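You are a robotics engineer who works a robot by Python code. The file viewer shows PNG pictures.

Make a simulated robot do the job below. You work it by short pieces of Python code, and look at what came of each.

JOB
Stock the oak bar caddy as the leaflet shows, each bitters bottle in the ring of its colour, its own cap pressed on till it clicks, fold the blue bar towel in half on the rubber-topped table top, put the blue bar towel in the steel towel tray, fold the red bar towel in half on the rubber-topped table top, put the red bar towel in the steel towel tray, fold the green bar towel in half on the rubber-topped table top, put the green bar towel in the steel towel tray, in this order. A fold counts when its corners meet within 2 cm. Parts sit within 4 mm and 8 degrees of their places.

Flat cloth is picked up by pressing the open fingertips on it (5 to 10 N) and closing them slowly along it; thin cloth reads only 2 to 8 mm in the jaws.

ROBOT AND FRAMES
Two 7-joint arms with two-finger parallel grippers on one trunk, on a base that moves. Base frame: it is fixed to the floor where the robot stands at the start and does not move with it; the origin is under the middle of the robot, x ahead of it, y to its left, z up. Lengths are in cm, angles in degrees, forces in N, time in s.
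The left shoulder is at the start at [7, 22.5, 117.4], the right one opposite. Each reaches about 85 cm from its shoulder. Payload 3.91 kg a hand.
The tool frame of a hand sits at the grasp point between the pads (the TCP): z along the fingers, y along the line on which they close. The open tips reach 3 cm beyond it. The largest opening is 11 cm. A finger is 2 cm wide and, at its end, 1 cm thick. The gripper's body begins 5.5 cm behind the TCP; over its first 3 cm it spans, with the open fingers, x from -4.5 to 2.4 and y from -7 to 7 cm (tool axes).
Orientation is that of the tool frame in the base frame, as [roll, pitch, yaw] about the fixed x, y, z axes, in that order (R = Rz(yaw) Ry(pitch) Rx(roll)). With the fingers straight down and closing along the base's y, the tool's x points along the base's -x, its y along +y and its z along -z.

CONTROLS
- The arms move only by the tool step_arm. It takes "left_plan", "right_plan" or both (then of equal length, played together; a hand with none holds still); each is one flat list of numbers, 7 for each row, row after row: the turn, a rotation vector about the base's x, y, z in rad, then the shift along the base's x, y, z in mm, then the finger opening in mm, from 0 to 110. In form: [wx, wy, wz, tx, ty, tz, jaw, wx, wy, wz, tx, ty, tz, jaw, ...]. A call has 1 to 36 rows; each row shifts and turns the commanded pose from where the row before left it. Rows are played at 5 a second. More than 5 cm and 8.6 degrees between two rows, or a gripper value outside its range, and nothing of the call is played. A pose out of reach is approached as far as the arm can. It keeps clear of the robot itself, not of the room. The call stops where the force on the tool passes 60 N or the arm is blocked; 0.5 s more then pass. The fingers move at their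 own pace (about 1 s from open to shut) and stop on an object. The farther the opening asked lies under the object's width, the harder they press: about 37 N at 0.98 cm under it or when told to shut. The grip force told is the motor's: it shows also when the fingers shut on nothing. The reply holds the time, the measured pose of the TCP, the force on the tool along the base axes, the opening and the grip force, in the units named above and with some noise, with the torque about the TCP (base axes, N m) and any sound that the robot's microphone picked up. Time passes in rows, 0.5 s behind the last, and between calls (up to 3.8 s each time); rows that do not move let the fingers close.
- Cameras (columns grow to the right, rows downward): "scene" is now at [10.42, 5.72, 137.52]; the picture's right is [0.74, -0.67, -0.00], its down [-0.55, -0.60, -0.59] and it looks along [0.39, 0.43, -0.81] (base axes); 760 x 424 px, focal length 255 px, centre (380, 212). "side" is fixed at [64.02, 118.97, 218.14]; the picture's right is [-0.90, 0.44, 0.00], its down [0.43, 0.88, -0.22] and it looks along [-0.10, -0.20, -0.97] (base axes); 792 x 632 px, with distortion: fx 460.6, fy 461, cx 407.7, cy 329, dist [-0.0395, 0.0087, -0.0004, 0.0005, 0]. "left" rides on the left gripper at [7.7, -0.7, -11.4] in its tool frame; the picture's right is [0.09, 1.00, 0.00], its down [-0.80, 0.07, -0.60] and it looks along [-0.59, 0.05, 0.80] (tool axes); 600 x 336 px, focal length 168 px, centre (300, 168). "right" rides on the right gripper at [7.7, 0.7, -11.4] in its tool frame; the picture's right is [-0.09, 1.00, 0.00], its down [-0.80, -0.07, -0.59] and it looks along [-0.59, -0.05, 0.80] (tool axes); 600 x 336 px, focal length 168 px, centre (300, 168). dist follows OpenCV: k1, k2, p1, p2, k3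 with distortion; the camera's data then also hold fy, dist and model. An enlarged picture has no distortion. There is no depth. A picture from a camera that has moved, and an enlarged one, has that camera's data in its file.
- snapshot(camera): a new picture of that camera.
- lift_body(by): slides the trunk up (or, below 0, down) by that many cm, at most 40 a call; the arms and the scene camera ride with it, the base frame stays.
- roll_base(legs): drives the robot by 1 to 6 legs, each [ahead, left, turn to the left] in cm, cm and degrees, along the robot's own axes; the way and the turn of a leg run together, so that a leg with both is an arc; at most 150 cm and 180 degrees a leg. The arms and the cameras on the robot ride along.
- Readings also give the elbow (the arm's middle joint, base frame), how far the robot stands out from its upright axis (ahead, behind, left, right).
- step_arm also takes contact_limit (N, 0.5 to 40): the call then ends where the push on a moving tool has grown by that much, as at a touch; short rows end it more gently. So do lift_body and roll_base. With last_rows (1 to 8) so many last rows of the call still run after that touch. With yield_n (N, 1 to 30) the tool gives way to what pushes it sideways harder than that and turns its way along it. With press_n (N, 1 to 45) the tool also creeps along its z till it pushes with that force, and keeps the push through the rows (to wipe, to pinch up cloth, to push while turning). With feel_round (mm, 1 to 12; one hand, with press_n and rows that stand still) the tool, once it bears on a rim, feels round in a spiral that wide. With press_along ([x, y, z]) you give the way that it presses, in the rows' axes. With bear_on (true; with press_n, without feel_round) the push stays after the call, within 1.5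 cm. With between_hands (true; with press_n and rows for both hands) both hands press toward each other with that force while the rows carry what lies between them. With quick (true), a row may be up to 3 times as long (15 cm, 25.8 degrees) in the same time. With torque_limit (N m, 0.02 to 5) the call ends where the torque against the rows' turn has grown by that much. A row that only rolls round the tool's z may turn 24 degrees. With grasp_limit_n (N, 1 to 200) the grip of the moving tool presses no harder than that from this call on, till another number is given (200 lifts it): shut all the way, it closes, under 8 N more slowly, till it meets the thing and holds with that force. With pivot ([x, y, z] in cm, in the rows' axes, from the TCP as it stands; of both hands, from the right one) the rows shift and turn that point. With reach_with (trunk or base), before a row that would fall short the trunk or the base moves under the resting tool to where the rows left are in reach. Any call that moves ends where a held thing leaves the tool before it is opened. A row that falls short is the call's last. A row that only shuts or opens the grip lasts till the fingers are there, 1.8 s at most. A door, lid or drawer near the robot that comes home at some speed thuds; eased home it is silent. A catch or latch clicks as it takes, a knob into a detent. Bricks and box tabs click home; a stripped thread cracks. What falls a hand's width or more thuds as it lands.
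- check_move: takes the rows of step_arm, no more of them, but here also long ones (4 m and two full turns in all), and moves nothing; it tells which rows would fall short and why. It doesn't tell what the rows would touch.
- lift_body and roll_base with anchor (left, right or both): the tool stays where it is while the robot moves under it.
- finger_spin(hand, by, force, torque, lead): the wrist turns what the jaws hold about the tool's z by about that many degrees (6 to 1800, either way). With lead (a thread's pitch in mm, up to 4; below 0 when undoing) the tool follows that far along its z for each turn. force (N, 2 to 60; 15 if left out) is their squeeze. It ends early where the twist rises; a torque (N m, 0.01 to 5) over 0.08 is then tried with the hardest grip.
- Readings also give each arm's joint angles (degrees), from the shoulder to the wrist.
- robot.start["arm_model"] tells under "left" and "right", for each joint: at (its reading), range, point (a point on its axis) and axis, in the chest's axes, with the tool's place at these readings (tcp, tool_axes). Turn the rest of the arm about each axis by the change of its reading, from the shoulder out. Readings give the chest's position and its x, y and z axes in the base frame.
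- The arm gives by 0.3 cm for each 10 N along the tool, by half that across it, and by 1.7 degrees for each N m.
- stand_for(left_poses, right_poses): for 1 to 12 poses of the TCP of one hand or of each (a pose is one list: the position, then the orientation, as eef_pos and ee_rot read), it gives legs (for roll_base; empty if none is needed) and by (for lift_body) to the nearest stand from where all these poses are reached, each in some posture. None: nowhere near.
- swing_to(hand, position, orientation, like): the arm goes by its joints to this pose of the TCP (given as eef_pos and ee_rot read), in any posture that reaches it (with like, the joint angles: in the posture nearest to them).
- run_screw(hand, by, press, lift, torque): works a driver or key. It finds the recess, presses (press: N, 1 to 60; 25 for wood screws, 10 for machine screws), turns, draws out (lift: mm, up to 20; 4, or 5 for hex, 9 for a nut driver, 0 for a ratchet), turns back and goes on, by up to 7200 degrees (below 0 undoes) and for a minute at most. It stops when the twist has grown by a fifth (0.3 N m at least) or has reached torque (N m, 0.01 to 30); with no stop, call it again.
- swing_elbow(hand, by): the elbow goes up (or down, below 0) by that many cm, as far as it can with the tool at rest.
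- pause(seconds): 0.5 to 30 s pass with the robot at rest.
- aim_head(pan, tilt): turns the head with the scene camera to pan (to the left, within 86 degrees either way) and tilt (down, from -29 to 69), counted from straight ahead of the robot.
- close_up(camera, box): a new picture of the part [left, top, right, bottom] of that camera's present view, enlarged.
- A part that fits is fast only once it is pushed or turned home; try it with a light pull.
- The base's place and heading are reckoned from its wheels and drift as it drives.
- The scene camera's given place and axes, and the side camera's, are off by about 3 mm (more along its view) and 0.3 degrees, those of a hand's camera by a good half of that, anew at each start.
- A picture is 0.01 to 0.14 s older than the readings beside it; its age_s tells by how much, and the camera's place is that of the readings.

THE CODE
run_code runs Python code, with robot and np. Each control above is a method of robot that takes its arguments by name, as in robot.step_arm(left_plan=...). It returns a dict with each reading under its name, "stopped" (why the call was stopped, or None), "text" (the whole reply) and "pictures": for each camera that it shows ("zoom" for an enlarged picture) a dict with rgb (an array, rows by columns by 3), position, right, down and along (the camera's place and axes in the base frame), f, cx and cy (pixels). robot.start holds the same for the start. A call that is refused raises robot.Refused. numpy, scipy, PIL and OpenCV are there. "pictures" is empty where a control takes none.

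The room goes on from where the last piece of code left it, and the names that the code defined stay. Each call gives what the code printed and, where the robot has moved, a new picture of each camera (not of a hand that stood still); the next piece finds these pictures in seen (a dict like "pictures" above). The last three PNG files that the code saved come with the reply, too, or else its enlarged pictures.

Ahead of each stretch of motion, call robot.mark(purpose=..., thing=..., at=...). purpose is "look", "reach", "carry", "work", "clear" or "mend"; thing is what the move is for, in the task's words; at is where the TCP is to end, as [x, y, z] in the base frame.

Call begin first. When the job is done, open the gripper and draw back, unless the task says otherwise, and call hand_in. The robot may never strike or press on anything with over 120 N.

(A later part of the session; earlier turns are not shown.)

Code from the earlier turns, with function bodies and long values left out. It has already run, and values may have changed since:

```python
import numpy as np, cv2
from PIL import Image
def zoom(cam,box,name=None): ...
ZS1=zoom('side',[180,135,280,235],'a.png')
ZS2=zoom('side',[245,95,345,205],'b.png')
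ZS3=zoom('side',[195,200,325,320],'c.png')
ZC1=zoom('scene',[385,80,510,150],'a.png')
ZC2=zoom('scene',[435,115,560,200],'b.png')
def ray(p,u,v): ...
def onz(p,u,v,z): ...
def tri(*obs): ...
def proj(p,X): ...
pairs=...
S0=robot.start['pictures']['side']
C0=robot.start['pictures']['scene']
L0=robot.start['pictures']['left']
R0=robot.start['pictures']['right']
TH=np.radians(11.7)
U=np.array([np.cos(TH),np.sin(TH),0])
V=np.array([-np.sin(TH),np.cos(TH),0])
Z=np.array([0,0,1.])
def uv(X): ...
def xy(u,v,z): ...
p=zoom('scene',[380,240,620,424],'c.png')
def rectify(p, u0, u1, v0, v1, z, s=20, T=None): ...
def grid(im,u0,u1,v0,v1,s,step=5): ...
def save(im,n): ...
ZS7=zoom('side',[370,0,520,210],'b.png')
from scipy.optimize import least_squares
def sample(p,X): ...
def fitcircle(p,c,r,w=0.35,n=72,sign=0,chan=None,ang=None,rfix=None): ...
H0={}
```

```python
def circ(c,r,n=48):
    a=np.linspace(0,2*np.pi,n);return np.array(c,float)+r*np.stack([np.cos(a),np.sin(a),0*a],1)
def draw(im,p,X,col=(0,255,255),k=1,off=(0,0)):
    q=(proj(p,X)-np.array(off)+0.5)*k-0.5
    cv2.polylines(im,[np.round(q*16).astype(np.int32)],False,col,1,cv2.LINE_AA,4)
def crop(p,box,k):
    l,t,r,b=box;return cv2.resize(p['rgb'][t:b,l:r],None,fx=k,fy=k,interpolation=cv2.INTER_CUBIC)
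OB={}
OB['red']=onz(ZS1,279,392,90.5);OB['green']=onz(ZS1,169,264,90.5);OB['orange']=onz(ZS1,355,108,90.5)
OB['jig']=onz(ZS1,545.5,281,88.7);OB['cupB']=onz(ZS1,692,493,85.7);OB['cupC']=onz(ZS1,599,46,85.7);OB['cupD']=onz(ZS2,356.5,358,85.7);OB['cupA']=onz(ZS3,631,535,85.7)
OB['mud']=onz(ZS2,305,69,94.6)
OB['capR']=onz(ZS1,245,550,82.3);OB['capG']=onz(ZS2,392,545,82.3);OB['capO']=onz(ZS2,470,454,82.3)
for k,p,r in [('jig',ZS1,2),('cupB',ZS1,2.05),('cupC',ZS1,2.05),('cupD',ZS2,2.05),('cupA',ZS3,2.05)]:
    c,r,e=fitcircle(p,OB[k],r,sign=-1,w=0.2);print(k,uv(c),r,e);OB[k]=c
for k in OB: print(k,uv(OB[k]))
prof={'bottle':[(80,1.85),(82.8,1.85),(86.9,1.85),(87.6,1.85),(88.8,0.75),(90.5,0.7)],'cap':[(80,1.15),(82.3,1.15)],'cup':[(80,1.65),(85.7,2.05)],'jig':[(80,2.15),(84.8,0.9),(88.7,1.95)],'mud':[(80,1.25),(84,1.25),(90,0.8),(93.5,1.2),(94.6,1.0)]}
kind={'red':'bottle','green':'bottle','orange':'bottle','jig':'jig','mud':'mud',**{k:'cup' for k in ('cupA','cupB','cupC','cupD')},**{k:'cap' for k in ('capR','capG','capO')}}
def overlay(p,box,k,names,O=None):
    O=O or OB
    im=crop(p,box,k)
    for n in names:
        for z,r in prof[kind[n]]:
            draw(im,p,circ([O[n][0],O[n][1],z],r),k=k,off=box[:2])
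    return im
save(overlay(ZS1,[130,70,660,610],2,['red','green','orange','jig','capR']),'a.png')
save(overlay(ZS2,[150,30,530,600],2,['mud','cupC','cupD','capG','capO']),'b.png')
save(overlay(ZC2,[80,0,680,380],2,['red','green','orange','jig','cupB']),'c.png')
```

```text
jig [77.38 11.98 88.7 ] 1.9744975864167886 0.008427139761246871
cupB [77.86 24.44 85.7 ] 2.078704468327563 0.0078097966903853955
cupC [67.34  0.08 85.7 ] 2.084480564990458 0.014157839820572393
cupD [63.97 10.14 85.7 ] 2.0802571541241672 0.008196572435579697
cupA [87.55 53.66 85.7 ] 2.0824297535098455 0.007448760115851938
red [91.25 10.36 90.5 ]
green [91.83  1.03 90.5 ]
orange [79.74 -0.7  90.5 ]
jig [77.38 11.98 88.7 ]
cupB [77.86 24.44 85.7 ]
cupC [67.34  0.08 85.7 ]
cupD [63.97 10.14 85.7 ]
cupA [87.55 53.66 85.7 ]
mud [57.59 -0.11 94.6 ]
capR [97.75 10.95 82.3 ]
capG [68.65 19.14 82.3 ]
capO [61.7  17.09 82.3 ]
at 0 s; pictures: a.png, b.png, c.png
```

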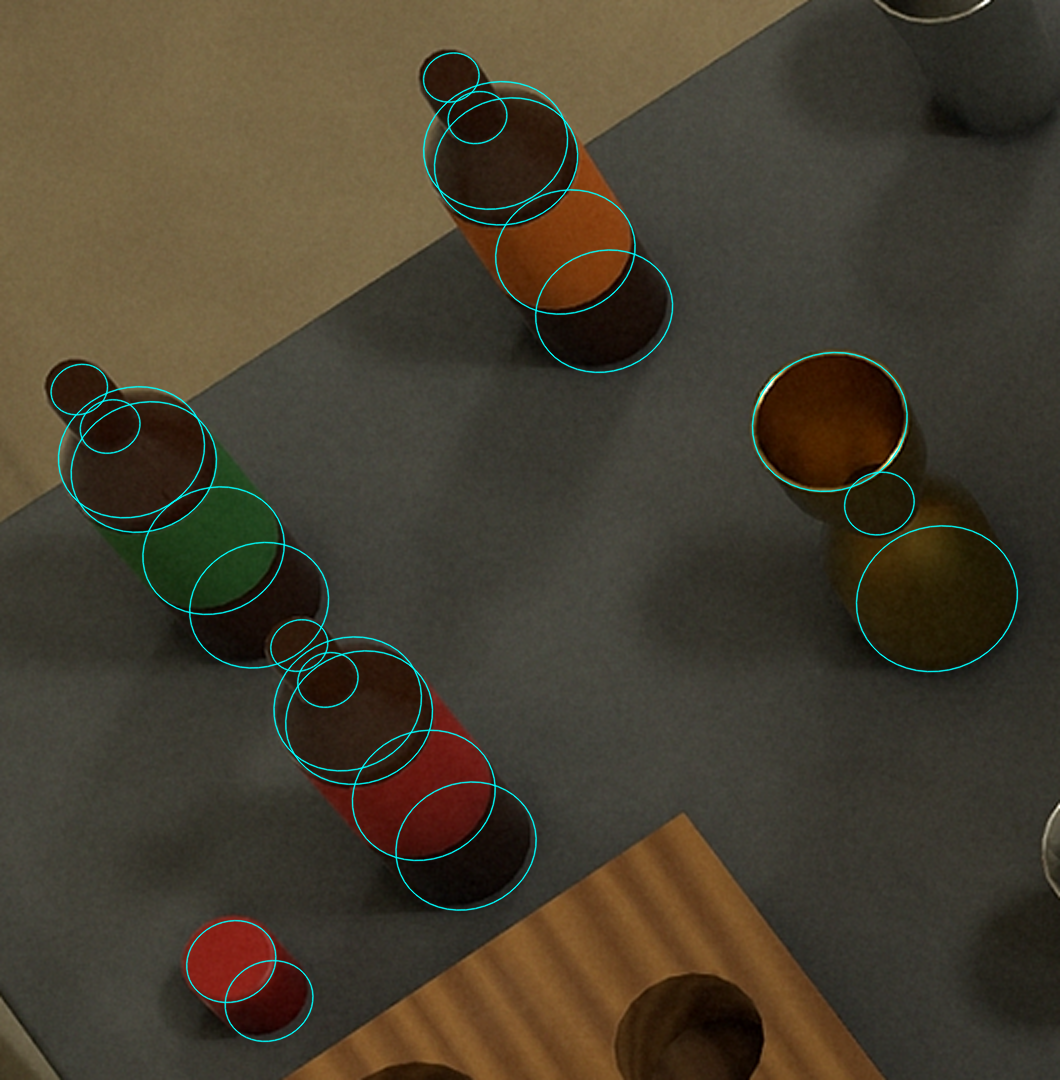

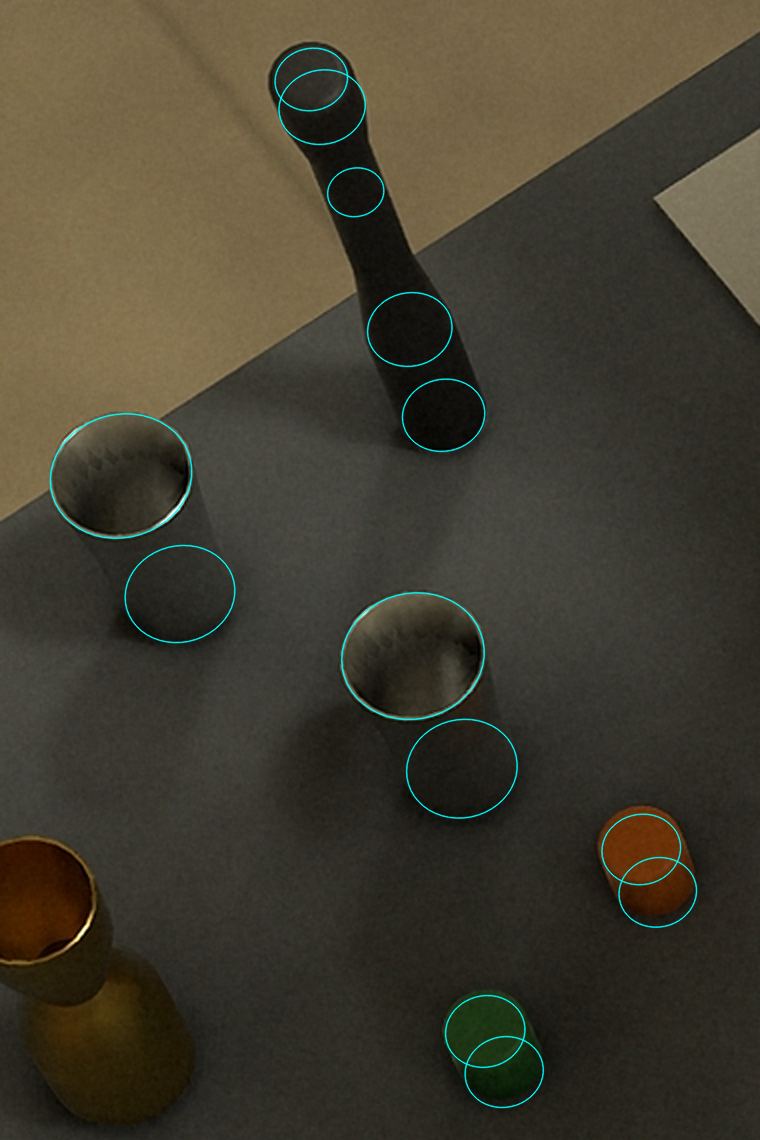

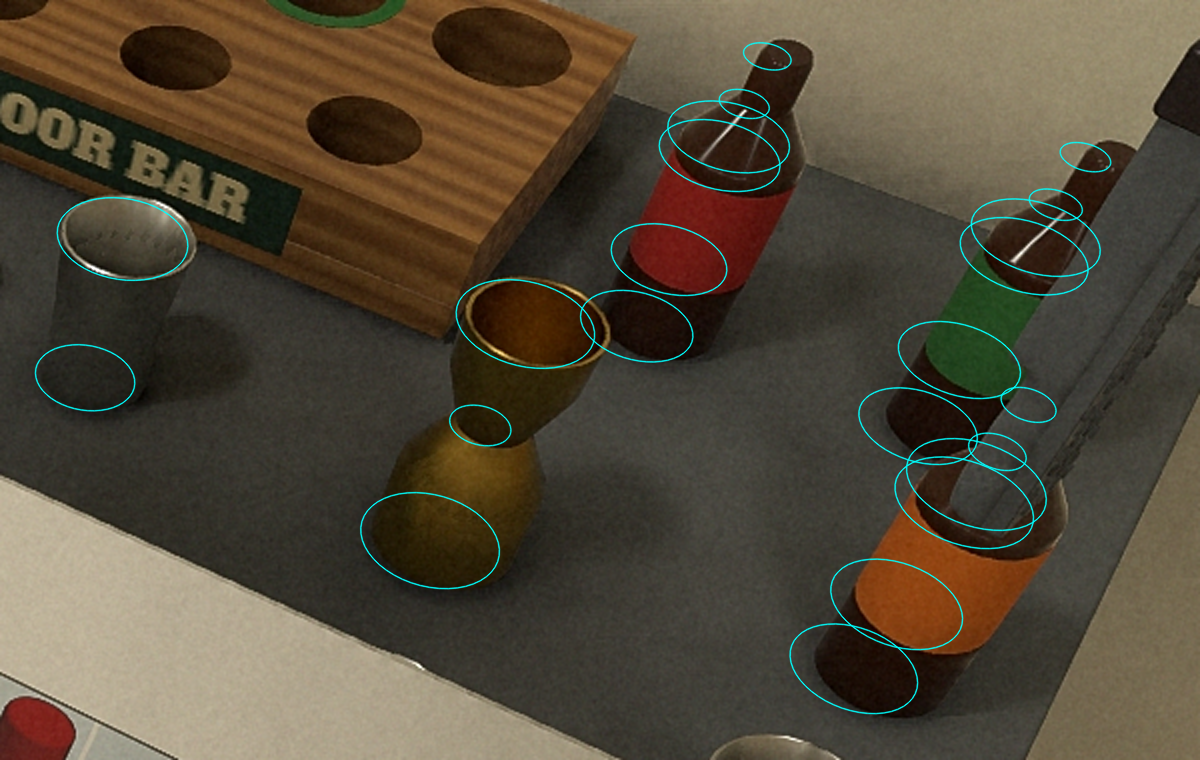

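```python
from scipy.spatial.transform import Rotation as Rot
AM=robot.start['arm_model']
def rodr(a,t):
    K=np.array([[0,-a[2],a[1]],[a[2],0,-a[0]],[-a[1],a[0],0]]);return np.eye(3)+np.sin(t)*K+(1-np.cos(t))*K@K
for h in AM:
    m=AM[h];m['A']=np.array(m['axis']);m['A']/=np.linalg.norm(m['A'],axis=1)[:,None];m['P']=np.array(m['point']);m['lo']=np.array(m['range'])[:,0];m['hi']=np.array(m['range'])[:,1]
    m['R0']=Rot.from_matrix(np.array(m['tool_axes']).T).as_matrix()
def fk(h,q):
    m=AM[h];R=np.eye(3);t=np.zeros(3);P=[];A=[]
    for i in range(7):
        P.append(R@m['P'][i]+t);A.append(R@m['A'][i])
        Ri=rodr(m['A'][i],np.radians(q[i]-m['at'][i]));t=t+R@(m['P'][i]-Ri@m['P'][i]);R=R@Ri
    return R@np.array(m['tcp'])+t,R@m['R0'],np.array(P),np.array(A)
def ik(h,p,R,q0,iters=60,mar=4,null=0.0):
    m=AM[h];q=np.array(q0,float)
    for it in range(iters):
        x,Rc,P,A=fk(h,q)
        e=np.r_[p-x,20*Rot.from_matrix(R@Rc.T).as_rotvec()]
        if np.linalg.norm(e)<0.02 and (null==0 or it>25): break
        J=np.r_[np.cross(A,x-P).T,20*A.T]
        free=np.ones(7,bool)
        for k in range(3):
            Jf=J*free
            Ji=Jf.T@np.linalg.inv(Jf@Jf.T+0.5*np.eye(6))
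            dq=Ji@e
            if null:
                mid=(m['lo']+m['hi'])/2;hr=(m['hi']-m['lo'])/2
                g=-((q-mid)/hr)**3*null*free
                dq+= (np.eye(7)-Ji@Jf)@g*(it<25)
            dq=np.degrees(dq);s=np.abs(dq).max()
            if s>15:dq*=15/s
            bad=((q+dq<m['lo']+mar)&(dq<0))|((q+dq>m['hi']-mar)&(dq>0))
            if not (bad&free).any():break
            free&=~bad
        q=np.clip(q+dq,m['lo']+mar,m['hi']-mar)
    x,Rc,P,A=fk(h,q)
    return q,np.linalg.norm(np.r_[p-x,20*Rot.from_matrix(R@Rc.T).as_rotvec()]),P
def Rz(d): return Rot.from_euler('z',d,degrees=True).as_matrix()
RD=np.diag([-1.,1,-1])
def down(yaw): return Rz(yaw)@RD   # yaw 0: camera toward -x, closing along y
def tochest(st,p,R):
    # st = (u,v,phi,zc) in the table frame; p,R in the table frame
    Rb=Rz(st[2]);c=np.array([st[0],st[1],st[3]])+Rb@np.array([0.4,0,0])
    return Rb.T@(p-c),Rb.T@R,Rb,c
HO={k:uv(H0[k][0]) for k in H0}
OU={k:uv(OB[k]) for k in OB}
def evalstand(h,st,targets,verbose=False,q0=None):
    q=np.array(AM[h]['at']) if q0 is None else q0;out=[]
    for n,p,yaw in targets:
        pc,Rc,Rb,c=tochest(st,np.array(p),down(yaw))
        q2,e,P=ik(h,pc,Rc,q,null=0.3)
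        el=Rb@P[3]+c
        out.append((n,e,q2,el))
        if e<0.3:q=q2
        if verbose: print('%8s e%.2f'%(n,e),np.round(q2),el)
    return out
def T(yaw):
    t=[]
    for n,z in [('green',88),('red',88),('orange',88),('capR',83.5),('capG',83.5),('capO',83.5),('jig',88),('mud',94),('cupC',86),('cupD',86),('cupB',86),('cupA',86)]:
        t.append((n,[*OU[n][:2],z],yaw))
    for n,z in [('mud',95),('mud',103),('orange',89),('orange',98),('jig',90),('c1',88),('c4',88)]:
        t.append(('h'+n,[*HO[n][:2],z],yaw))
    return t
import time
t0=time.time()
for h,st,yaw in [('left',(70,-34,30,122),0),('left',(70,-34,10,122),0),('right',(68,-34,110,120),0),('right',(68,-34,110,120),90)]:
    print(h,st,yaw);evalstand(h,st,T(yaw),True)
print(time.time()-t0)
```

```text
left (70, -34, 30, 122) 0
   green e0.00 [-60. 142.  36. 126. -50.   1. 136.] [ 74.98  14.92 132.96]
     red e0.00 [-54. 133.  26. 117. -48.   7. 119.] [ 70.23  16.21 133.12]
  orange e5.09 [-60. 126.  29. 132. -55.   1. 126.] [ 67.72  17.6  130.08]
    capR e5.72 [-54. 133.  21. 113. -34.   6. 116.] [ 70.12  16.29 132.99]
    capG e0.00 [ 10. 110. -55. 119. -42.  -1.  77.] [ 50.25  13.4  131.08]
    capO e0.00 [ 15. 119. -73. 124. -30.  -1.  70.] [ 48.9   10.81 134.76]
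     jig e0.00 [  5.  98. -28. 130. -67.  -8.  96.] [ 51.3   15.31 125.63]
     mud e8.39 [ 73. 135. -99. 139. -78.   6.  61.] [ 37.12  -1.34 127.74]
    cupC e7.75 [ 112.  115. -143.  130.  -76.  -15.   76.] [ 42.21   7.53 116.22]
    cupD e0.00 [ 18. 123. -73. 138. -33.  -9.  77.] [ 48.31   9.31 136.41]
    cupB e0.00 [ 23.  88. -40. 103. -73.  -5.  73.] [ 51.93  15.82 120.74]
    cupA e7.41 [  86.   42. -142.   22.  -44.   48.   65.] [ 75.2   16.84 118.95]
    hmud e3.44 [  91.   28. -135.   11.  -74.   47.   50.] [ 82.03  13.47 121.19]
    hmud e2.72 [ 103.   33. -136.   19.  -80.   39.   48.] [ 79.68  14.57 126.58]
 horange e0.00 [  87.   36. -113.   25.  -77.   21.   52.] [ 78.98  15.28 120.2 ]
 horange e0.00 [ 104.   38. -130.   36.  -79.   32.   58.] [ 77.49  15.68 126.75]
    hjig e0.00 [ 89.  57. -99.  89. -80.  -0.  92.] [ 68.64  18.59 121.57]
     hc1 e0.01 [  87.   41. -124.   24.  -72.   31.   49.] [ 76.04  16.62 120.03]
     hc4 e0.00 [ 78.  70. -90.  96. -80.  -5.  86.] [ 61.64  18.54 119.72]
left (70, -34, 10, 122) 0
   green e0.00 [-30. 110.   2. 138. -57.  -9. 131.] [ 74.97  18.02 130.1 ]
     red e0.00 [  7. 108. -36. 128. -57.  -3. 110.] [ 68.6   17.71 130.26]
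  orange e9.16 [ 110.  109. -137.  128.  -78.   -7.   99.] [ 60.48  16.09 117.77]
    capR e0.00 [ 30.  83. -50. 111. -73. -13. 104.] [ 71.59  18.89 118.23]
    capG e0.00 [  7. 126. -91. 121.  -6.   5.  79.] [ 66.74  13.79 138.08]
    capO e0.00 [-10. 124. -99. 122.  17.   4.  76.] [ 70.67  15.05 137.11]
     jig e0.00 [ 22. 130. -78. 138. -31.  -3.  91.] [ 62.69  11.73 138.99]
     mud e4.22 [ -50.  110. -115.  138.   74.    7.   50.] [ 74.05  18.47 128.49]
    cupC e5.73 [  48.  135. -127.  138.  -21.   -7.   60.] [ 53.65   8.27 134.79]
    cupD e0.00 [  -9.  131. -100.  137.   16.   -4.   72.] [ 71.12  13.2  139.99]
    cupB e0.00 [ 17. 122. -75. 113. -30.  11.  83.] [ 64.68  14.37 136.09]
    cupA e3.00 [  68.   65. -137.   11.  -39.   57.   63.] [ 80.66  17.48 115.71]
    hmud e0.00 [-53. 123. -11.  51. -35.  54.  85.] [ 82.58  16.4  130.33]
    hmud e0.00 [-42. 129. -20.  52. -40.  61.  82.] [ 82.37  14.89 134.42]
 horange e0.00 [-47. 117.  -4.  67. -43.  36.  84.] [ 79.38  17.47 129.79]
 horange e0.00 [-30. 122. -13.  70. -53.  41.  79.] [ 77.8   16.08 134.49]
    hjig e0.00 [-12. 109. -15. 108. -59.  10. 100.] [ 71.76  17.91 130.64]
     hc1 e0.00 [-44. 111. -12.  61. -41.  39.  75.] [ 76.47  18.33 128.26]
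     hc4 e0.00 [ 13. 112. -49. 112. -51.   8.  93.] [ 67.19  16.91 131.95]
right (68, -34, 110, 120) 0
   green e1.28 [  88.   99. -104.  137.  -80.   -9. -122.] [116.04 -11.84 119.56]
     red e0.00 [  93.   87. -105.  123.  -80.   -6. -125.] [113.91  -6.22 119.59]
  orange e2.58 [  90.   63. -106.  135.  -80.   -7.  -89.] [106.26   3.44 119.32]
    capR e0.00 [  38.   94.  -62.  115.  -68.   -7. -139.] [115.1   -8.95 120.88]
    capG e0.00 [  89.   37. -107.   90.  -72.   -1. -107.] [ 94.07   9.56 118.85]
    capO e0.00 [  91.   25. -111.   86.  -70.    2.  -99.] [ 87.78  10.41 119.65]
     jig e0.00 [  92.   59. -104.  117.  -79.   -4. -103.] [104.45   4.85 120.09]
     mud e0.00 [ 112.   15. -110.  117.  -68.   12.  -59.] [ 83.32   8.35 130.33]
    cupC e0.00 [  95.   34. -113.  127.  -72.   -8.  -69.] [ 92.57   9.86 121.6 ]
    cupD e0.00 [  95.   31. -111.  106.  -71.   -1.  -86.] [ 91.    10.1  121.75]
    cupB e0.00 [  92.   49. -108.   86.  -74.    3. -122.] [ 99.66   7.63 120.28]
    cupA e8.16 [  87.   24. -142.   19.  -41.   40. -136.] [ 87.92  10.26 116.96]
    hmud e3.78 [  94.   27. -143.   13.  -72.   53. -165.] [ 89.28  10.33 120.4 ]
    hmud e3.54 [ 108.   32. -141.   26.  -79.   41. -162.] [ 92.18   9.2  126.74]
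 horange e0.00 [ 100.   41. -137.   41.  -66.   35. -155.] [ 96.44   8.79 122.5 ]
 horange e0.00 [ 111.   39. -143.   42.  -75.   39. -159.] [ 96.2    8.06 127.22]
    hjig e0.00 [ 115.   81. -124.  101.  -80.    2. -141.] [112.59  -3.92 121.47]
     hc1 e1.41 [  87.   21. -143.   14.  -65.   51. -153.] [ 86.44  10.28 117.07]
     hc4 e0.00 [  90.   71. -100.   98.  -80.   -2. -133.] [108.97   0.89 119.52]
right (68, -34, 110, 120) 90
   green e8.45 [ 114.   57. -141.  138.  -78.  -13. -163.] [104.41   4.2  125.72]
     red e9.33 [ 120.   58. -141.  134.  -78.  -15. -166.] [105.16   3.25 127.11]
  orange e2.99 [ 103.   53. -121.  137.  -76.   -7. -165.] [101.85   6.3  123.25]
    capR e12.25 [ 109.   62. -142.  129.  -80.  -27. -167.] [106.22   3.23 123.4 ]
    capG e4.56 [ 112.   21. -141.   99.  -48.    9. -166.] [ 86.57   8.98 129.17]
    capO e1.73 [ 110.   12. -141.   93.  -44.   16. -167.] [ 81.98   8.6  128.99]
     jig e4.87 [ 122.   36. -142.  124.  -58.    1. -164.] [ 95.26   6.62 132.08]
     mud e0.00 [ 117.   13. -115.  118.  -61.   15. -147.] [ 82.67   7.16 132.91]
    cupC e0.00 [ 101.   32. -119.  127.  -66.   -6. -158.] [ 91.52   9.79 124.18]
    cupD e0.00 [ 112.   22. -134.  109.  -51.   10. -168.] [ 87.     8.82 129.67]
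    cupB e9.61 [ 110.   36. -134.  102.  -64.   -2. -168.] [ 94.06   8.62 127.43]
    cupA e15.56 [  76.   33. -143.   10.   16.   63. -168.] [ 92.82   8.78 112.09]
    hmud e23.09 [ 112.   38. -134.   71.  -71.    1. -168.] [ 95.59   8.04 128.  ]
    hmud e23.51 [ 123.   42. -134.   78.  -75.    3. -168.] [ 97.95   5.79 131.72]
 horange e20.91 [ 112.   55. -134.   97.  -65.  -18. -168.] [103.23   5.02 125.69]
 horange e21.04 [ 122.   45. -134.   90.  -79.   -3. -168.] [ 99.41   5.66 130.48]
    hjig e14.75 [ 117.   61. -134.  121.  -80.  -16. -168.] [106.11   2.84 125.78]
     hc1 e19.98 [ 105.   33. -134.   69.  -65.    5. -168.] [ 92.42   9.42 125.46]
     hc4 e12.26 [ 113.   52. -134.  116.  -77.  -13. -168.] [101.93   5.63 126.53]
0.9941964149475098
at 0 s; pictures: none, as the robot has not moved
```

```python
for z in (25,30,35):
    print(z,'col',[onz(ZS7,*q,z)[:2] for q in [(321,373),(369,459),(439,428)]])
    print('  deck',[onz(ZS7,*q,z)[:2] for q in [(215,330),(283,297),(330,300),(444,358),(473,400),(471,490),(420,565)]])
def onu(p,a,b,u):
    o,d=ray(p,a,b);return uv(o+d*(u-o@U)/(d@U))
for u in (102,104.5):
    print('sign',[onu(S0,*q,u) for q in [(0,98),(127,202),(407,612)]])
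print('wall shadow', [uv(onz(ZC2,*q,80)) for q in [(695,160),(400,50)]])
def feas(h,st,targets,mar=6):
    res=[]
    q=np.array(AM[h]['at'])
    for n,p,yaws in targets:
        ok=[]
        for yaw in yaws:
            pc,Rc,Rb,c=tochest(st,np.array(p),down(yaw))
            best=9
            for q0 in (q,[30,110,-70,120,-40,0,80],[-30,120,-10,70,-45,40,80]):
                q2,e,P=ik(h,pc,Rc,q0,iters=30,mar=mar)
                best=min(best,e)
                if e<0.1: q=q2;break
            ok.append(best)
        res.append(min(ok))
    return np.array(res)
TT=[(n,p,[0]) for n,p,y in T(0)]+[('orangeup',[*OU['orange'][:2],98],[0]),('mudup',[*OU['mud'][:2],104],[0]),('cupCup',[*OU['cupC'][:2],96],[0]),('cupAup',[*OU['cupA'][:2],94],[0])]
print([t[0] for t in TT])
t0=time.time()
for phi in (0,15,30,45):
  for zc in (122,130,138):
    for su,sv in [(72,-10),(72,-4),(80,-10),(66,-6)]:
        off=Rz(phi)@np.array([7,22.5,0])
        st=(su-off[0],sv-off[1],phi,zc)
        r=feas('left',st,TT)
        print(np.round(st),[(TT[i][0],round(r[i],1)) for i in np.where(r>0.2)[0]])
print(time.time()-t0)
```

```text
'cupA', np.float64(3.0)), ('orangeup', np.float64(9.0)), ('mudup', np.float64(9.0)), ('cupCup', np.float64(9.0)), ('cupAup', np.float64(3.1))]
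[ 71. -28.  15. 122.] [('green', np.float64(1.8)), ('orange', np.float64(8.8)), ('jig', np.float64(3.9)), ('mud', np.float64(7.8)), ('cupC', np.float64(8.7)), ('cupD', np.float64(4.5)), ('orangeup', np.float64(9.0)), ('mudup', np.float64(9.0)), ('cupCup', np.float64(9.0))]
[ 79. -34.  15. 122.] [('green', np.float64(4.1)), ('orange', np.float64(7.9)), ('jig', np.float64(0.4)), ('mud', np.float64(1.2)), ('cupC', np.float64(4.7)), ('cupA', np.float64(1.9)), ('orangeup', np.float64(9.0)), ('mudup', np.float64(5.3)), ('cupCup', np.float64(7.7)), ('cupAup', np.float64(2.0))]
[ 65. -30.  15. 122.] [('orange', np.float64(5.3)), ('jig', np.float64(0.3)), ('mud', np.float64(9.0)), ('cupC', np.float64(8.7)), ('cupD', np.float64(3.6)), ('cupA', np.float64(2.0)), ('orangeup', np.float64(8.9)), ('mudup', np.float64(9.0)), ('cupCup', np.float64(9.0)), ('cupAup', np.float64(2.2))]
[ 71. -34.  15. 130.] [('orange', np.float64(1.1)), ('mud', np.float64(2.1)), ('cupC', np.float64(1.1)), ('cupA', np.float64(3.9)), ('orangeup', np.float64(7.8)), ('mudup', np.float64(6.5)), ('cupCup', np.float64(8.0)), ('cupAup', np.float64(3.0))]
[ 71. -28.  15. 130.] [('orange', np.float64(3.0)), ('mud', np.float64(4.1)), ('cupC', np.float64(2.9)), ('orangeup', np.float64(9.0)), ('mudup', np.float64(8.3)), ('cupCup', np.float64(9.0))]
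[ 79. -34.  15. 130.] [('orange', np.float64(3.1)), ('cupA', np.float64(2.3)), ('orangeup', np.float64(9.0)), ('mudup', np.float64(1.6)), ('cupCup', np.float64(4.8)), ('cupAup', np.float64(1.9))]
[ 65. -30.  15. 130.] [('mud', np.float64(7.9)), ('cupC', np.float64(1.9)), ('cupA', np.float64(2.6)), ('orangeup', np.float64(6.3)), ('mudup', np.float64(9.0)), ('cupCup', np.float64(9.0)), ('cupAup', np.float64(2.0))]
[ 71. -34.  15. 138.] [('cupA', np.float64(6.2)), ('orangeup', np.float64(2.8)), ('mudup', np.float64(3.6)), ('cupCup', np.float64(2.7)), ('cupAup', np.float64(3.6))]
[ 71. -28.  15. 138.] [('cupA', np.float64(2.0)), ('orangeup', np.float64(4.6)), ('mudup', np.float64(5.2)), ('cupCup', np.float64(4.1))]
[ 79. -34.  15. 138.] [('cupA', np.float64(5.0)), ('orangeup', np.float64(4.8)), ('cupAup', np.float64(2.3))]
[ 65. -30.  15. 138.] [('mud', np.float64(0.5)), ('cupA', np.float64(4.9)), ('orangeup', np.float64(1.7)), ('mudup', np.float64(8.0)), ('cupCup', np.float64(3.6)), ('cupAup', np.float64(2.1))]
[ 77. -33.  30. 122.] [('orange', np.float64(6.8)), ('mud', np.float64(7.8)), ('cupC', np.float64(5.6)), ('cupA', np.float64(3.8)), ('hmud', np.float64(1.3)), ('hmud', np.float64(0.7)), ('orangeup', np.float64(9.0)), ('mudup', np.float64(9.0)), ('cupCup', np.float64(9.0)), ('cupAup', np.float64(3.3))]
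[ 77. -27.  30. 122.] [('green', np.float64(1.8)), ('orange', np.float64(8.8)), ('jig', np.float64(3.9)), ('mud', np.float64(7.7)), ('cupC', np.float64(9.0)), ('cupD', np.float64(4.1)), ('orangeup', np.float64(9.0)), ('mudup', np.float64(9.0)), ('cupCup', np.float64(9.0)), ('cupAup', np.float64(0.3))]
[ 85. -33.  30. 122.] [('green', np.float64(4.4)), ('orange', np.float64(7.8)), ('mud', np.float64(0.7)), ('cupC', np.float64(4.0)), ('cupA', np.float64(2.4)), ('orangeup', np.float64(9.0)), ('mudup', np.float64(9.0)), ('cupCup', np.float64(9.0)), ('cupAup', np.float64(2.6))]
[ 71. -29.  30. 122.] [('orange', np.float64(4.7)), ('jig', np.float64(0.5)), ('mud', np.float64(9.0)), ('cupC', np.float64(8.9)), ('cupD', np.float64(3.3)), ('cupA', np.float64(3.0)), ('hmud', np.float64(2.1)), ('orangeup', np.float64(9.0)), ('mudup', np.float64(9.0)), ('cupCup', np.float64(9.0)), ('cupAup', np.float64(2.2))]
[ 77. -33.  30. 130.] [('orange', np.float64(1.5)), ('mud', np.float64(3.3)), ('cupC', np.float64(0.3)), ('cupA', np.float64(4.4)), ('orangeup', np.float64(7.8)), ('mudup', np.float64(9.0)), ('cupCup', np.float64(6.7)), ('cupAup', np.float64(3.2))]
[ 77. -27.  30. 130.] [('orange', np.float64(3.0)), ('mud', np.float64(5.1)), ('cupC', np.float64(2.3)), ('cupA', np.float64(0.7)), ('orangeup', np.float64(9.0)), ('mudup', np.float64(8.2)), ('cupCup', np.float64(9.0))]
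[ 85. -33.  30. 130.] [('orange', np.float64(2.4)), ('cupA', np.float64(3.2)), ('orangeup', np.float64(9.0)), ('mudup', np.float64(3.2)), ('cupCup', np.float64(5.7)), ('cupAup', np.float64(2.4))]
[ 71. -29.  30. 130.] [('mud', np.float64(7.3)), ('cupC', np.float64(1.9)), ('cupA', np.float64(2.9)), ('orangeup', np.float64(6.3)), ('mudup', np.float64(9.0)), ('cupCup', np.float64(9.0)), ('cupAup', np.float64(2.3))]
[ 77. -33.  30. 138.] [('cupA', np.float64(6.7)), ('hmud', np.float64(0.6)), ('orangeup', np.float64(2.9)), ('mudup', np.float64(4.9)), ('cupCup', np.float64(2.1)), ('cupAup', np.float64(4.2))]
[ 77. -27.  30. 138.] [('cupA', np.float64(2.7)), ('orangeup', np.float64(4.6)), ('mudup', np.float64(6.6)), ('cupCup', np.float64(4.1)), ('cupAup', np.float64(0.7))]
[ 85. -33.  30. 138.] [('cupA', np.float64(5.3)), ('orangeup', np.float64(3.9)), ('cupAup', np.float64(3.2))]
[ 71. -29.  30. 138.] [('mud', np.float64(0.9)), ('cupA', np.float64(5.1)), ('orangeup', np.float64(1.7)), ('mudup', np.float64(8.5)), ('cupCup', np.float64(4.0)), ('cupAup', np.float64(2.9))]
[ 83. -31.  45. 122.] [('orange', np.float64(7.3)), ('mud', np.float64(7.8)), ('cupC', np.float64(5.8)), ('cupA', np.float64(3.4)), ('hmud', np.float64(1.6)), ('orangeup', np.float64(9.0)), ('mudup', np.float64(9.0)), ('cupCup', np.float64(9.0)), ('cupAup', np.float64(3.3))]
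[ 83. -25.  45. 122.] [('green', np.float64(1.9)), ('orange', np.float64(8.9)), ('jig', np.float64(4.0)), ('mud', np.float64(9.0)), ('cupC', np.float64(8.8)), ('cupD', np.float64(3.4)), ('orangeup', np.float64(9.0)), ('mudup', np.float64(9.0)), ('cupCup', np.float64(9.0))]
[ 91. -31.  45. 122.] [('green', np.float64(4.4)), ('orange', np.float64(8.3)), ('mud', np.float64(0.5)), ('cupC', np.float64(3.2)), ('cupA', np.float64(3.7)), ('hmud', np.float64(1.4)), ('orangeup', np.float64(9.0)), ('mudup', np.float64(9.0)), ('cupCup', np.float64(8.3)), ('cupAup', np.float64(3.8))]
[ 77. -27.  45. 122.] [('orange', np.float64(4.7)), ('jig', np.float64(0.6)), ('mud', np.float64(9.0)), ('cupC', np.float64(9.0)), ('cupD', np.float64(3.3)), ('cupA', np.float64(2.6)), ('orangeup', np.float64(8.9)), ('mudup', np.float64(9.0)), ('cupCup', np.float64(9.0)), ('cupAup', np.float64(2.1))]
[ 83. -31.  45. 130.] [('orange', np.float64(1.5)), ('mud', np.float64(2.8)), ('cupC', np.float64(0.2)), ('cupA', np.float64(4.4)), ('orangeup', np.float64(7.9)), ('mudup', np.float64(9.0)), ('cupCup', np.float64(7.3)), ('cupAup', np.float64(3.4))]
[ 83. -25.  45. 130.] [('orange', np.float64(3.1)), ('mud', np.float64(5.4)), ('cupC', np.float64(2.2)), ('cupA', np.float64(1.1)), ('orangeup', np.float64(9.0)), ('mudup', np.float64(9.0)), ('cupCup', np.float64(9.0))]
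[ 91. -31.  45. 130.] [('orange', np.float64(2.2)), ('cupA', np.float64(3.8)), ('orangeup', np.float64(9.0)), ('mudup', np.float64(9.0)), ('cupCup', np.float64(5.4)), ('cupAup', np.float64(2.9))]
[ 77. -27.  45. 130.] [('mud', np.float64(6.4)), ('cupC', np.float64(1.3)), ('cupA', np.float64(3.3)), ('orangeup', np.float64(6.4)), ('mudup', np.float64(9.0)), ('cupCup', np.float64(9.0)), ('cupAup', np.float64(2.6))]
[ 83. -31.  45. 138.] [('cupA', np.float64(6.5)), ('hmud', np.float64(1.1)), ('orangeup', np.float64(3.1)), ('mudup', np.float64(3.9)), ('cupCup', np.float64(1.7)), ('cupAup', np.float64(4.1))]
[ 83. -25.  45. 138.] [('cupA', np.float64(3.0)), ('orangeup', np.float64(4.7)), ('mudup', np.float64(4.6)), ('cupCup', np.float64(3.9)), ('cupAup', np.float64(1.2))]
[ 91. -31.  45. 138.] [('cupA', np.float64(5.9)), ('orangeup', np.float64(4.0)), ('cupAup', np.float64(3.9))]
[ 77. -27.  45. 138.] [('mud', np.float64(0.7)), ('cupA', np.float64(5.8)), ('hmud', np.float64(0.3)), ('orangeup', np.float64(1.9)), ('mudup', np.float64(7.9)), ('cupCup', np.float64(3.7)), ('cupAup', np.float64(3.3))]
10.262532234191895
at 0 s; pictures: none, as the robot has not moved
```

```python
for z in (25,32):
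    print(z,'col',[onz(ZS7,*q,z)[:2] for q in [(321,373),(369,459),(439,428)]])
    print('  deck',np.round([onz(ZS7,*q,z)[:2] for q in [(215,330),(283,297),(330,300),(444,358),(473,400),(471,490),(420,565)]]).tolist())
for u in (102,104.5):
    print('sign',np.round([onu(S0,*q,u) for q in [(0,98),(127,202),(407,612)]]).tolist())
def Rof(rpy): return Rot.from_euler('xyz',rpy,degrees=True).as_matrix()
def rpy(R): return Rot.from_matrix(R).as_euler('xyz',degrees=True)
last=robot.start
def rows_between(poses,p0,R0,jaw=60):
    rows=[]
    for p,R in poses:
        rows+=list(Rot.from_matrix(R@R0.T).as_rotvec())+list((p-p0)*10)+[jaw];p0,R0=p,R
    return [float(x) for x in rows]
def virt(st,seq,h='left'):
    cp=np.array(last['chest position']);poses=[]
    for n,p,yaw in seq:
        pc,Rc,_,_=tochest(st,np.array(p,float),down(yaw));poses.append((pc+cp,Rc))
    r=robot.check_move(**{h+'_plan':rows_between(poses,np.array(last[h+'_eef_pos']),Rof(last[h+'_ee_rot']))})
    return r
def pp(n,hole,zg,zup,zh,yaw=0,zup0=None):
    return [(n+'^',[*OU[n][:2],zup0 or zup],yaw),(n,[*OU[n][:2],zg],yaw),(n+'^',[*OU[n][:2],zup0 or zup],yaw),(hole+'^',[*HO[hole][:2],zup],yaw),(hole,[*HO[hole][:2],zh],yaw),(hole+'^',[*HO[hole][:2],zup],yaw)]
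seq=pp('red','red',88,96,89)+pp('green','green',88,96,89)+pp('orange','orange',88,101,89,zup0=95)
r=virt((71,-29,0,140),seq);print(r.keys());print(r['text'])
r=virt((67,-37,10,130),seq);print(r['text'])
```

```text
25 col [array([ -5.72, -10.08]), array([-5.62,  7.53]), array([-18.37,   7.47])]
  deck [[6.0, -25.0], [-6.0, -26.0], [-13.0, -22.0], [-25.0, -4.0], [-26.0, 5.0], [-18.0, 20.0], [-4.0, 28.0]]
32 col [array([-3.19, -5.41]), array([-3.09, 11.57]), array([-15.39,  11.51])]
  deck [[8.0, -20.0], [-4.0, -21.0], [-10.0, -17.0], [-22.0, 1.0], [-22.0, 9.0], [-15.0, 23.0], [-2.0, 31.0]]
sign [[102.0, 41.0, 171.0], [102.0, 40.0, 144.0], [102.0, 123.0, 147.0]]
sign [[105.0, 31.0, 164.0], [104.0, 30.0, 131.0], [104.0, 126.0, 135.0]]
dict_keys(['stopped', 'text', 'every row is in reach', 'pictures'])
every row is in reach
left hand would fall short: row 13, 15 (row 13: joint 4 at its end (1 is at the shoulder); short by 2.7 cm and 0.0 degrees; another posture of the arm reaches the last pose; with reach_with the robot looks for a place from which the rows are in reach)
at 0 s; pictures: scene, side
```

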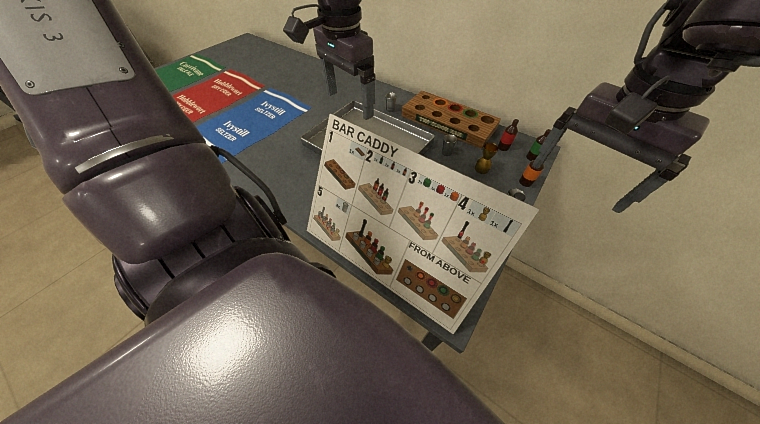

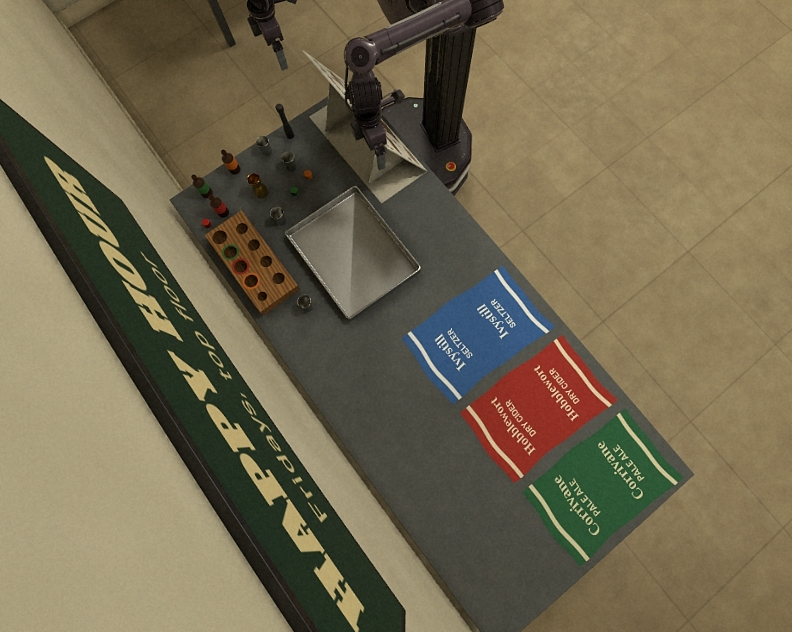

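```python
seq1=pp('red','red',88,96,89)+pp('green','green',88,96,89)+pp('orange','orange',88,101,89,zup0=94)
seq2=pp('capR','red',83.4,99,93.5,zup0=90)+pp('capG','green',83.4,99,93.5,zup0=90)+pp('capO','orange',83.4,99,93.5,zup0=90)
seq3=pp('jig','jig',88.5,96,89.5,zup0=94)+pp('mud','mud',94,103,95,zup0=99)
seq4=pp('cupB','c2',87,94,88)+pp('cupD','c3',87,94,88)+pp('cupC','c4',87,94,88,zup0=92)
seq5=pp('cupA','c1',87,93,88)
for st in [(71,-29,0,140),(71,-31,0,140),(70,-31,10,140),(70,-31,10,137),(68,-31,0,138)]:
    print(st)
    for s in (seq1,seq2,seq3,seq4): 
        t=virt(st,s)['text'];print('   ',t[:200])
    print('   ',virt((*st[:3],120),seq5)['text'][:200])
for q in [(115,385),(128,425),(156,400)]:
    print([uv(onz(ZS7,*q,z)).round(1).tolist() for z in (117,120,123)],uv(last['left_eef_pos']))
```

```text
(71, -29, 0, 140)
    every row is in reach
    every row is in reach
    every row is in reach
    every row is in reach
    every row is in reach
(71, -31, 0, 140)
    every row is in reach
    every row is in reach
    left hand would fall short: row 11 (row 11: joint 1 at its end (1 is at the shoulder); short by 2.4 cm and 0.0 degrees; another posture of the arm reaches the last pose; with reach_with the robot look
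    every row is in reach
    every row is in reach
(70, -31, 10, 140)
    every row is in reach
    left hand would fall short: row 1, 2, 3, 4, 5, 17, 18 (row 1: joint 1 at its end (1 is at the shoulder); short by 3.3 cm and 1.0 degrees; another posture of the arm reaches the last pose; with reach_w
    every row is in reach
    every row is in reach
    left hand would fall short: row 2 (row 2: joint 1 at its end (1 is at the shoulder); short by 2.5 cm and 0.0 degrees; another posture of the arm reaches the last pose; with reach_with the robot looks 
(70, -31, 10, 137)
    every row is in reach
    left hand would fall short: row 2, 3, 17 (row 2: joint 1 at its end (1 is at the shoulder); short by 6.8 cm and 0.0 degrees; another posture of the arm reaches the last pose; with reach_with the robot
    left hand would fall short: row 7, 11 (row 7: joint 4 at its end (1 is at the shoulder); short by 15.5 cm and 0.0 degrees; another posture of the arm reaches the last pose; with reach_with the robot l
    every row is in reach
    left hand would fall short: row 2 (row 2: joint 1 at its end (1 is at the shoulder); short by 2.5 cm and 0.0 degrees; another posture of the arm reaches the last pose; with reach_with the robot looks 
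(68, -31, 0, 138)
    every row is in reach
    every row is in reach
    left hand would fall short: row 11 (row 11: joint 1 at its end (1 is at the shoulder); short by 2.3 cm and 0.0 degrees; another posture of the arm reaches the last pose; with reach_with the robot look
    every row is in reach
    left hand would fall short: row 2 (row 2: joint 1 at its end (1 is at the shoulder); short by 0.8 cm and 0.0 degrees; another posture of the arm reaches the last pose; with reach_with the robot looks 
[[52.0, 34.9, 117.0], [53.1, 36.9, 120.0], [54.1, 38.9, 123.0]] [ 48.36  37.97 110.1 ]
[[53.4, 38.7, 117.0], [54.4, 40.6, 120.0], [55.4, 42.5, 123.0]] [ 48.36  37.97 110.1 ]
[[50.1, 38.2, 117.0], [51.2, 40.1, 120.0], [52.3, 42.1, 123.0]] [ 48.36  37.97 110.1 ]
at 0 s; pictures: scene, side
```

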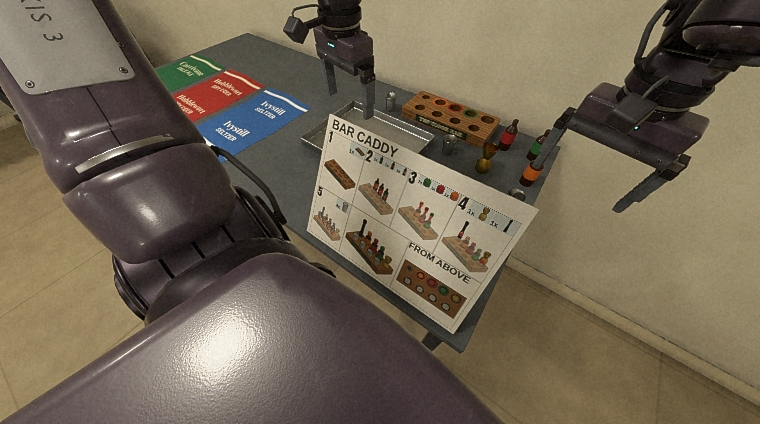

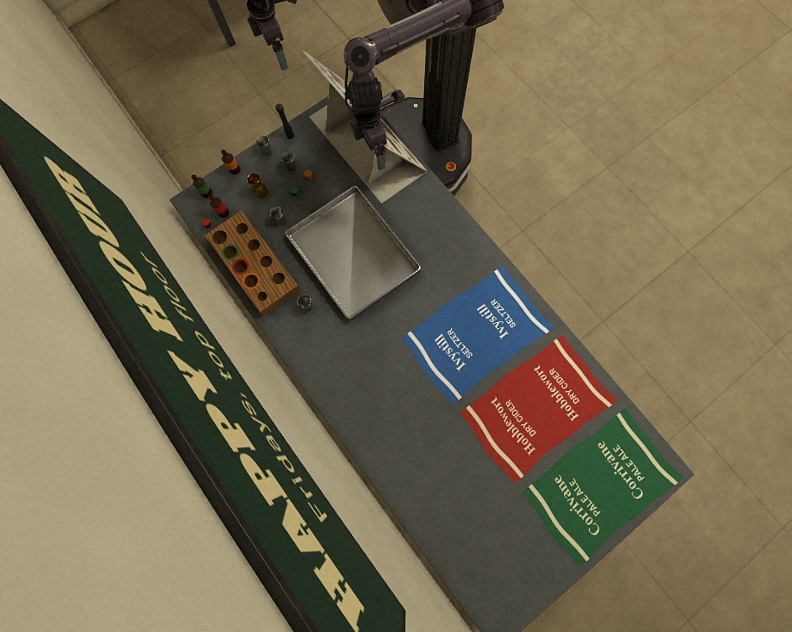

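```python
ZW=zoom('side',[110,110,230,230],'a.png')
ZW2=zoom('scene',[500,230,620,330],'b.png')
st=(71,-29,0,140)
rng=np.random.default_rng(0)
def family(h,st,p,yaw,n=60,R=None):
    pc,Rc,Rb,c=tochest(st,np.array(p,float),down(yaw) if R is None else R);m=AM[h];S=[]
    for i in range(n):
        q,e,P=ik(h,pc,Rc,rng.uniform(m['lo'],m['hi']),iters=40,mar=1)
        if e<0.05:
            mg=np.minimum(q-m['lo'],m['hi']-q);mg[3]=99
            S.append((q,Rb@P[3]+c,mg.min(),Rb@P[4]+c))
    return S
for n,p in [('red',[*OU['red'][:2],88]),('green',[*OU['green'][:2],88]),('orange',[*OU['orange'][:2],88]),('capR',[*OU['capR'][:2],83.4]),('capO',[*OU['capO'][:2],83.4]),('mud',[*OU['mud'][:2],94]),('cupC',[*OU['cupC'][:2],87]),('hred',[*HO['red'][:2],89]),('hmud',[*HO['mud'][:2],95]),('hc2',[*HO['c2'][:2],88])]:
    S=family('left',st,p,0);S.sort(key=lambda s:s[0][0])
    b=max(S,key=lambda s:s[2])
    print(n,len(S),'J1',round(S[0][0][0]),round(S[-1][0][0]),'best',np.round(b[0]),'mar',round(b[2]),'elbow',b[1].round(),'J5',b[3].round())
```

```text
red 36 J1 -53 169 best [ 30.  88. -93. 113. -30. -22. 102.] mar 54 elbow [ 79.  23. 138.] J5 [ 92.  13. 114.]
green 27 J1 -41 162 best [ 35.  78. -96. 119. -37. -34. 114.] mar 47 elbow [ 83.  22. 133.] J5 [ 94.   5. 113.]
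orange 28 J1 -65 166 best [ -1.  83. -85. 127.  -6. -44.  94.] mar 62 elbow [ 78.  23. 134.] J5 [ 80.   4. 112.]
capR 28 J1 -27 169 best [ 40.  75. -98.  97. -34. -17. 104.] mar 49 elbow [ 84.  22. 133.] J5 [ 98.  13. 110.]
capO 34 J1 -64 168 best [-28.  82. -91.  94.  29. -11.  84.] mar 38 elbow [ 75.  23. 135.] J5 [ 62.  19. 110.]
mud 27 J1 -64 167 best [118. 105. 106. 122.  55. -27.  51.] mar 29 elbow [ 70.  22. 135.] J5 [ 55.   3. 120.]
cupC 19 J1 -63 169 best [-23.  78. -91. 120.  30. -38.  70.] mar 43 elbow [ 75.  22. 132.] J5 [ 66.   4. 112.]
hred 39 J1 -31 168 best [ 36.  87. -89.  76. -38.   9.  83.] mar 46 elbow [ 80.  23. 137.] J5 [ 97.  31. 115.]
hmud 33 J1 5 85 best [ 51.  82. -96.  46. -51.  25.  64.] mar 33 elbow [ 83.  23. 136.] J5 [ 98.  41. 121.]
hc2 41 J1 -65 169 best [ 25.  91. -90.  74. -25.  15.  83.] mar 56 elbow [ 79.  23. 139.] J5 [ 90.  33. 114.]
at 0 s; pictures: a.png, b.png
```

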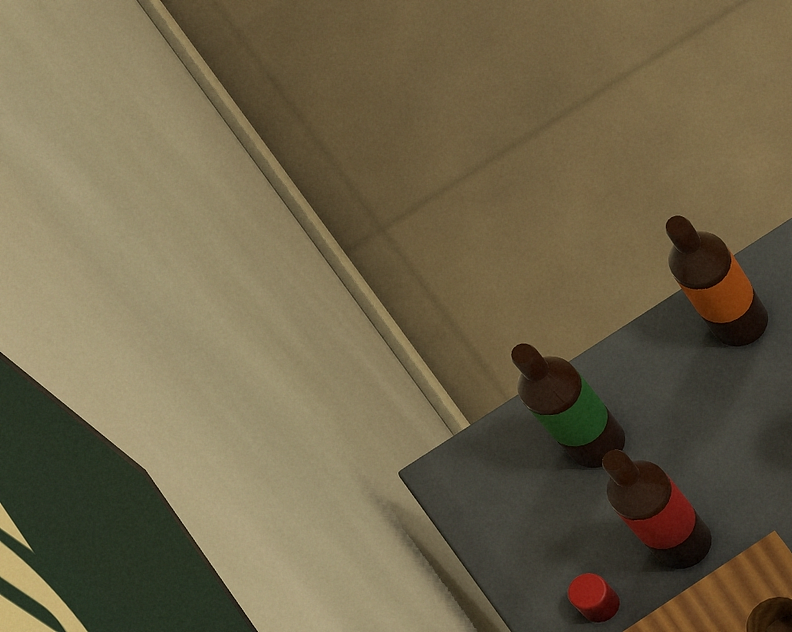

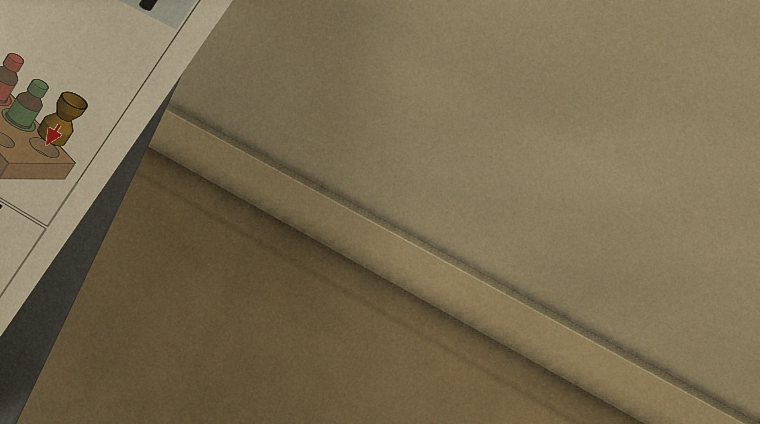

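```python
print('wall',[uv(onz(ZW,*q,10)).round(1).tolist() for q in [(452,433),(138,0)]],'foot',[uv(onz(ZW,*q,0)).round(1).tolist() for q in [(469,425),(155,0)]],'table',[uv(onz(ZW,*q,80)).round(1).tolist() for q in [(398,473),(512,631)]])
print('foot',[uv(onz(ZW2,*q,0)).round(1).tolist() for q in [(150,148),(645,423)]],'top',[onu(ZW2,*q,104).round(1).tolist() for q in [(169,109),(744,423)]])
# travel poses in the present base frame (trunk height as now)
for h,p in [('left',[14,47,96]),('left',[17,50,96]),('right',[14,-45,90]),('right',[16,-42,88])]:
    r=robot.check_move(**{h+'_plan':rows_between([(np.array(p,float),RD)],np.array(last[h+'_eef_pos']),Rof(last[h+'_ee_rot']))})
    print(h,p,r['text'])
    S=family(h,(0,0,0,117.4),p,0,n=150);S.sort(key=lambda s:-s[2])
    for s in S[:4]: print('   ',s[0].round(),s[1].round(),round(s[2]))
```

```text
wall [[105.1, -60.8, 10.0], [104.9, -122.5, 10.0]] foot [[104.1, -68.4, 0.0], [104.3, -132.2, 0.0]] table [[103.2, -5.2, 80.0], [103.2, 8.7, 80.0]]
foot [[103.9, -19.3, 0.0], [104.0, -78.7, 0.0]] top [[104.0, -17.7, 9.9], [104.0, -81.8, 9.4]]
left [14, 47, 96] every row is in reach
    [134.   5.  92. 141.  51.  22. 117.] [ 28.  27. 138.] 28
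    [143.   6.  95. 141.  40.  23. 115.] [ 25.  27. 141.] 27
    [124.   5.  89. 140.  61.  20. 119.] [ 31.  27. 134.] 23
    [148.   6.  97. 141.  35.  24. 114.] [ 23.  27. 142.] 22
left [17, 50, 96] every row is in reach
    [133.   7.  96. 133.  51.  23. 124.] [ 29.  28. 138.] 30
    [146.   8. 101. 134.  36.  26. 120.] [ 24.  28. 142.] 24
    [125.   7.  93. 132.  60.  21. 126.] [ 31.  28. 135.] 24
    [148.   9. 102. 134.  33.  26. 120.] [ 23.  29. 142.] 22
right [14, -45, 90] right hand would fall short: row 1 (row 1: joint 3, 7 at its end (1 is at the shoulder); short by 42.5 cm and 0.0 degrees; another posture of the arm reaches the last pose; with reach_with the robot looks for a place from which the rows are in reach)
    [127.  10. 103. 143.  50.   7. 118.] [ 31. -30. 135.] 33
    [126.  10. 103. 143.  50.   7. 118.] [ 31. -30. 134.] 33
    [125.  10. 103. 143.  51.   7. 119.] [ 31. -30. 134.] 33
    [122.   9. 102. 143.  54.   6. 119.] [ 32. -30. 133.] 30
right [16, -42, 88] right hand would fall short: row 1 (row 1: joint 3, 7 at its end (1 is at the shoulder); short by 39.0 cm and 0.0 degrees; another posture of the arm reaches the last pose; with reach_with the robot looks for a place from which the rows are in reach)
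at 0 s; pictures: scene, side
```

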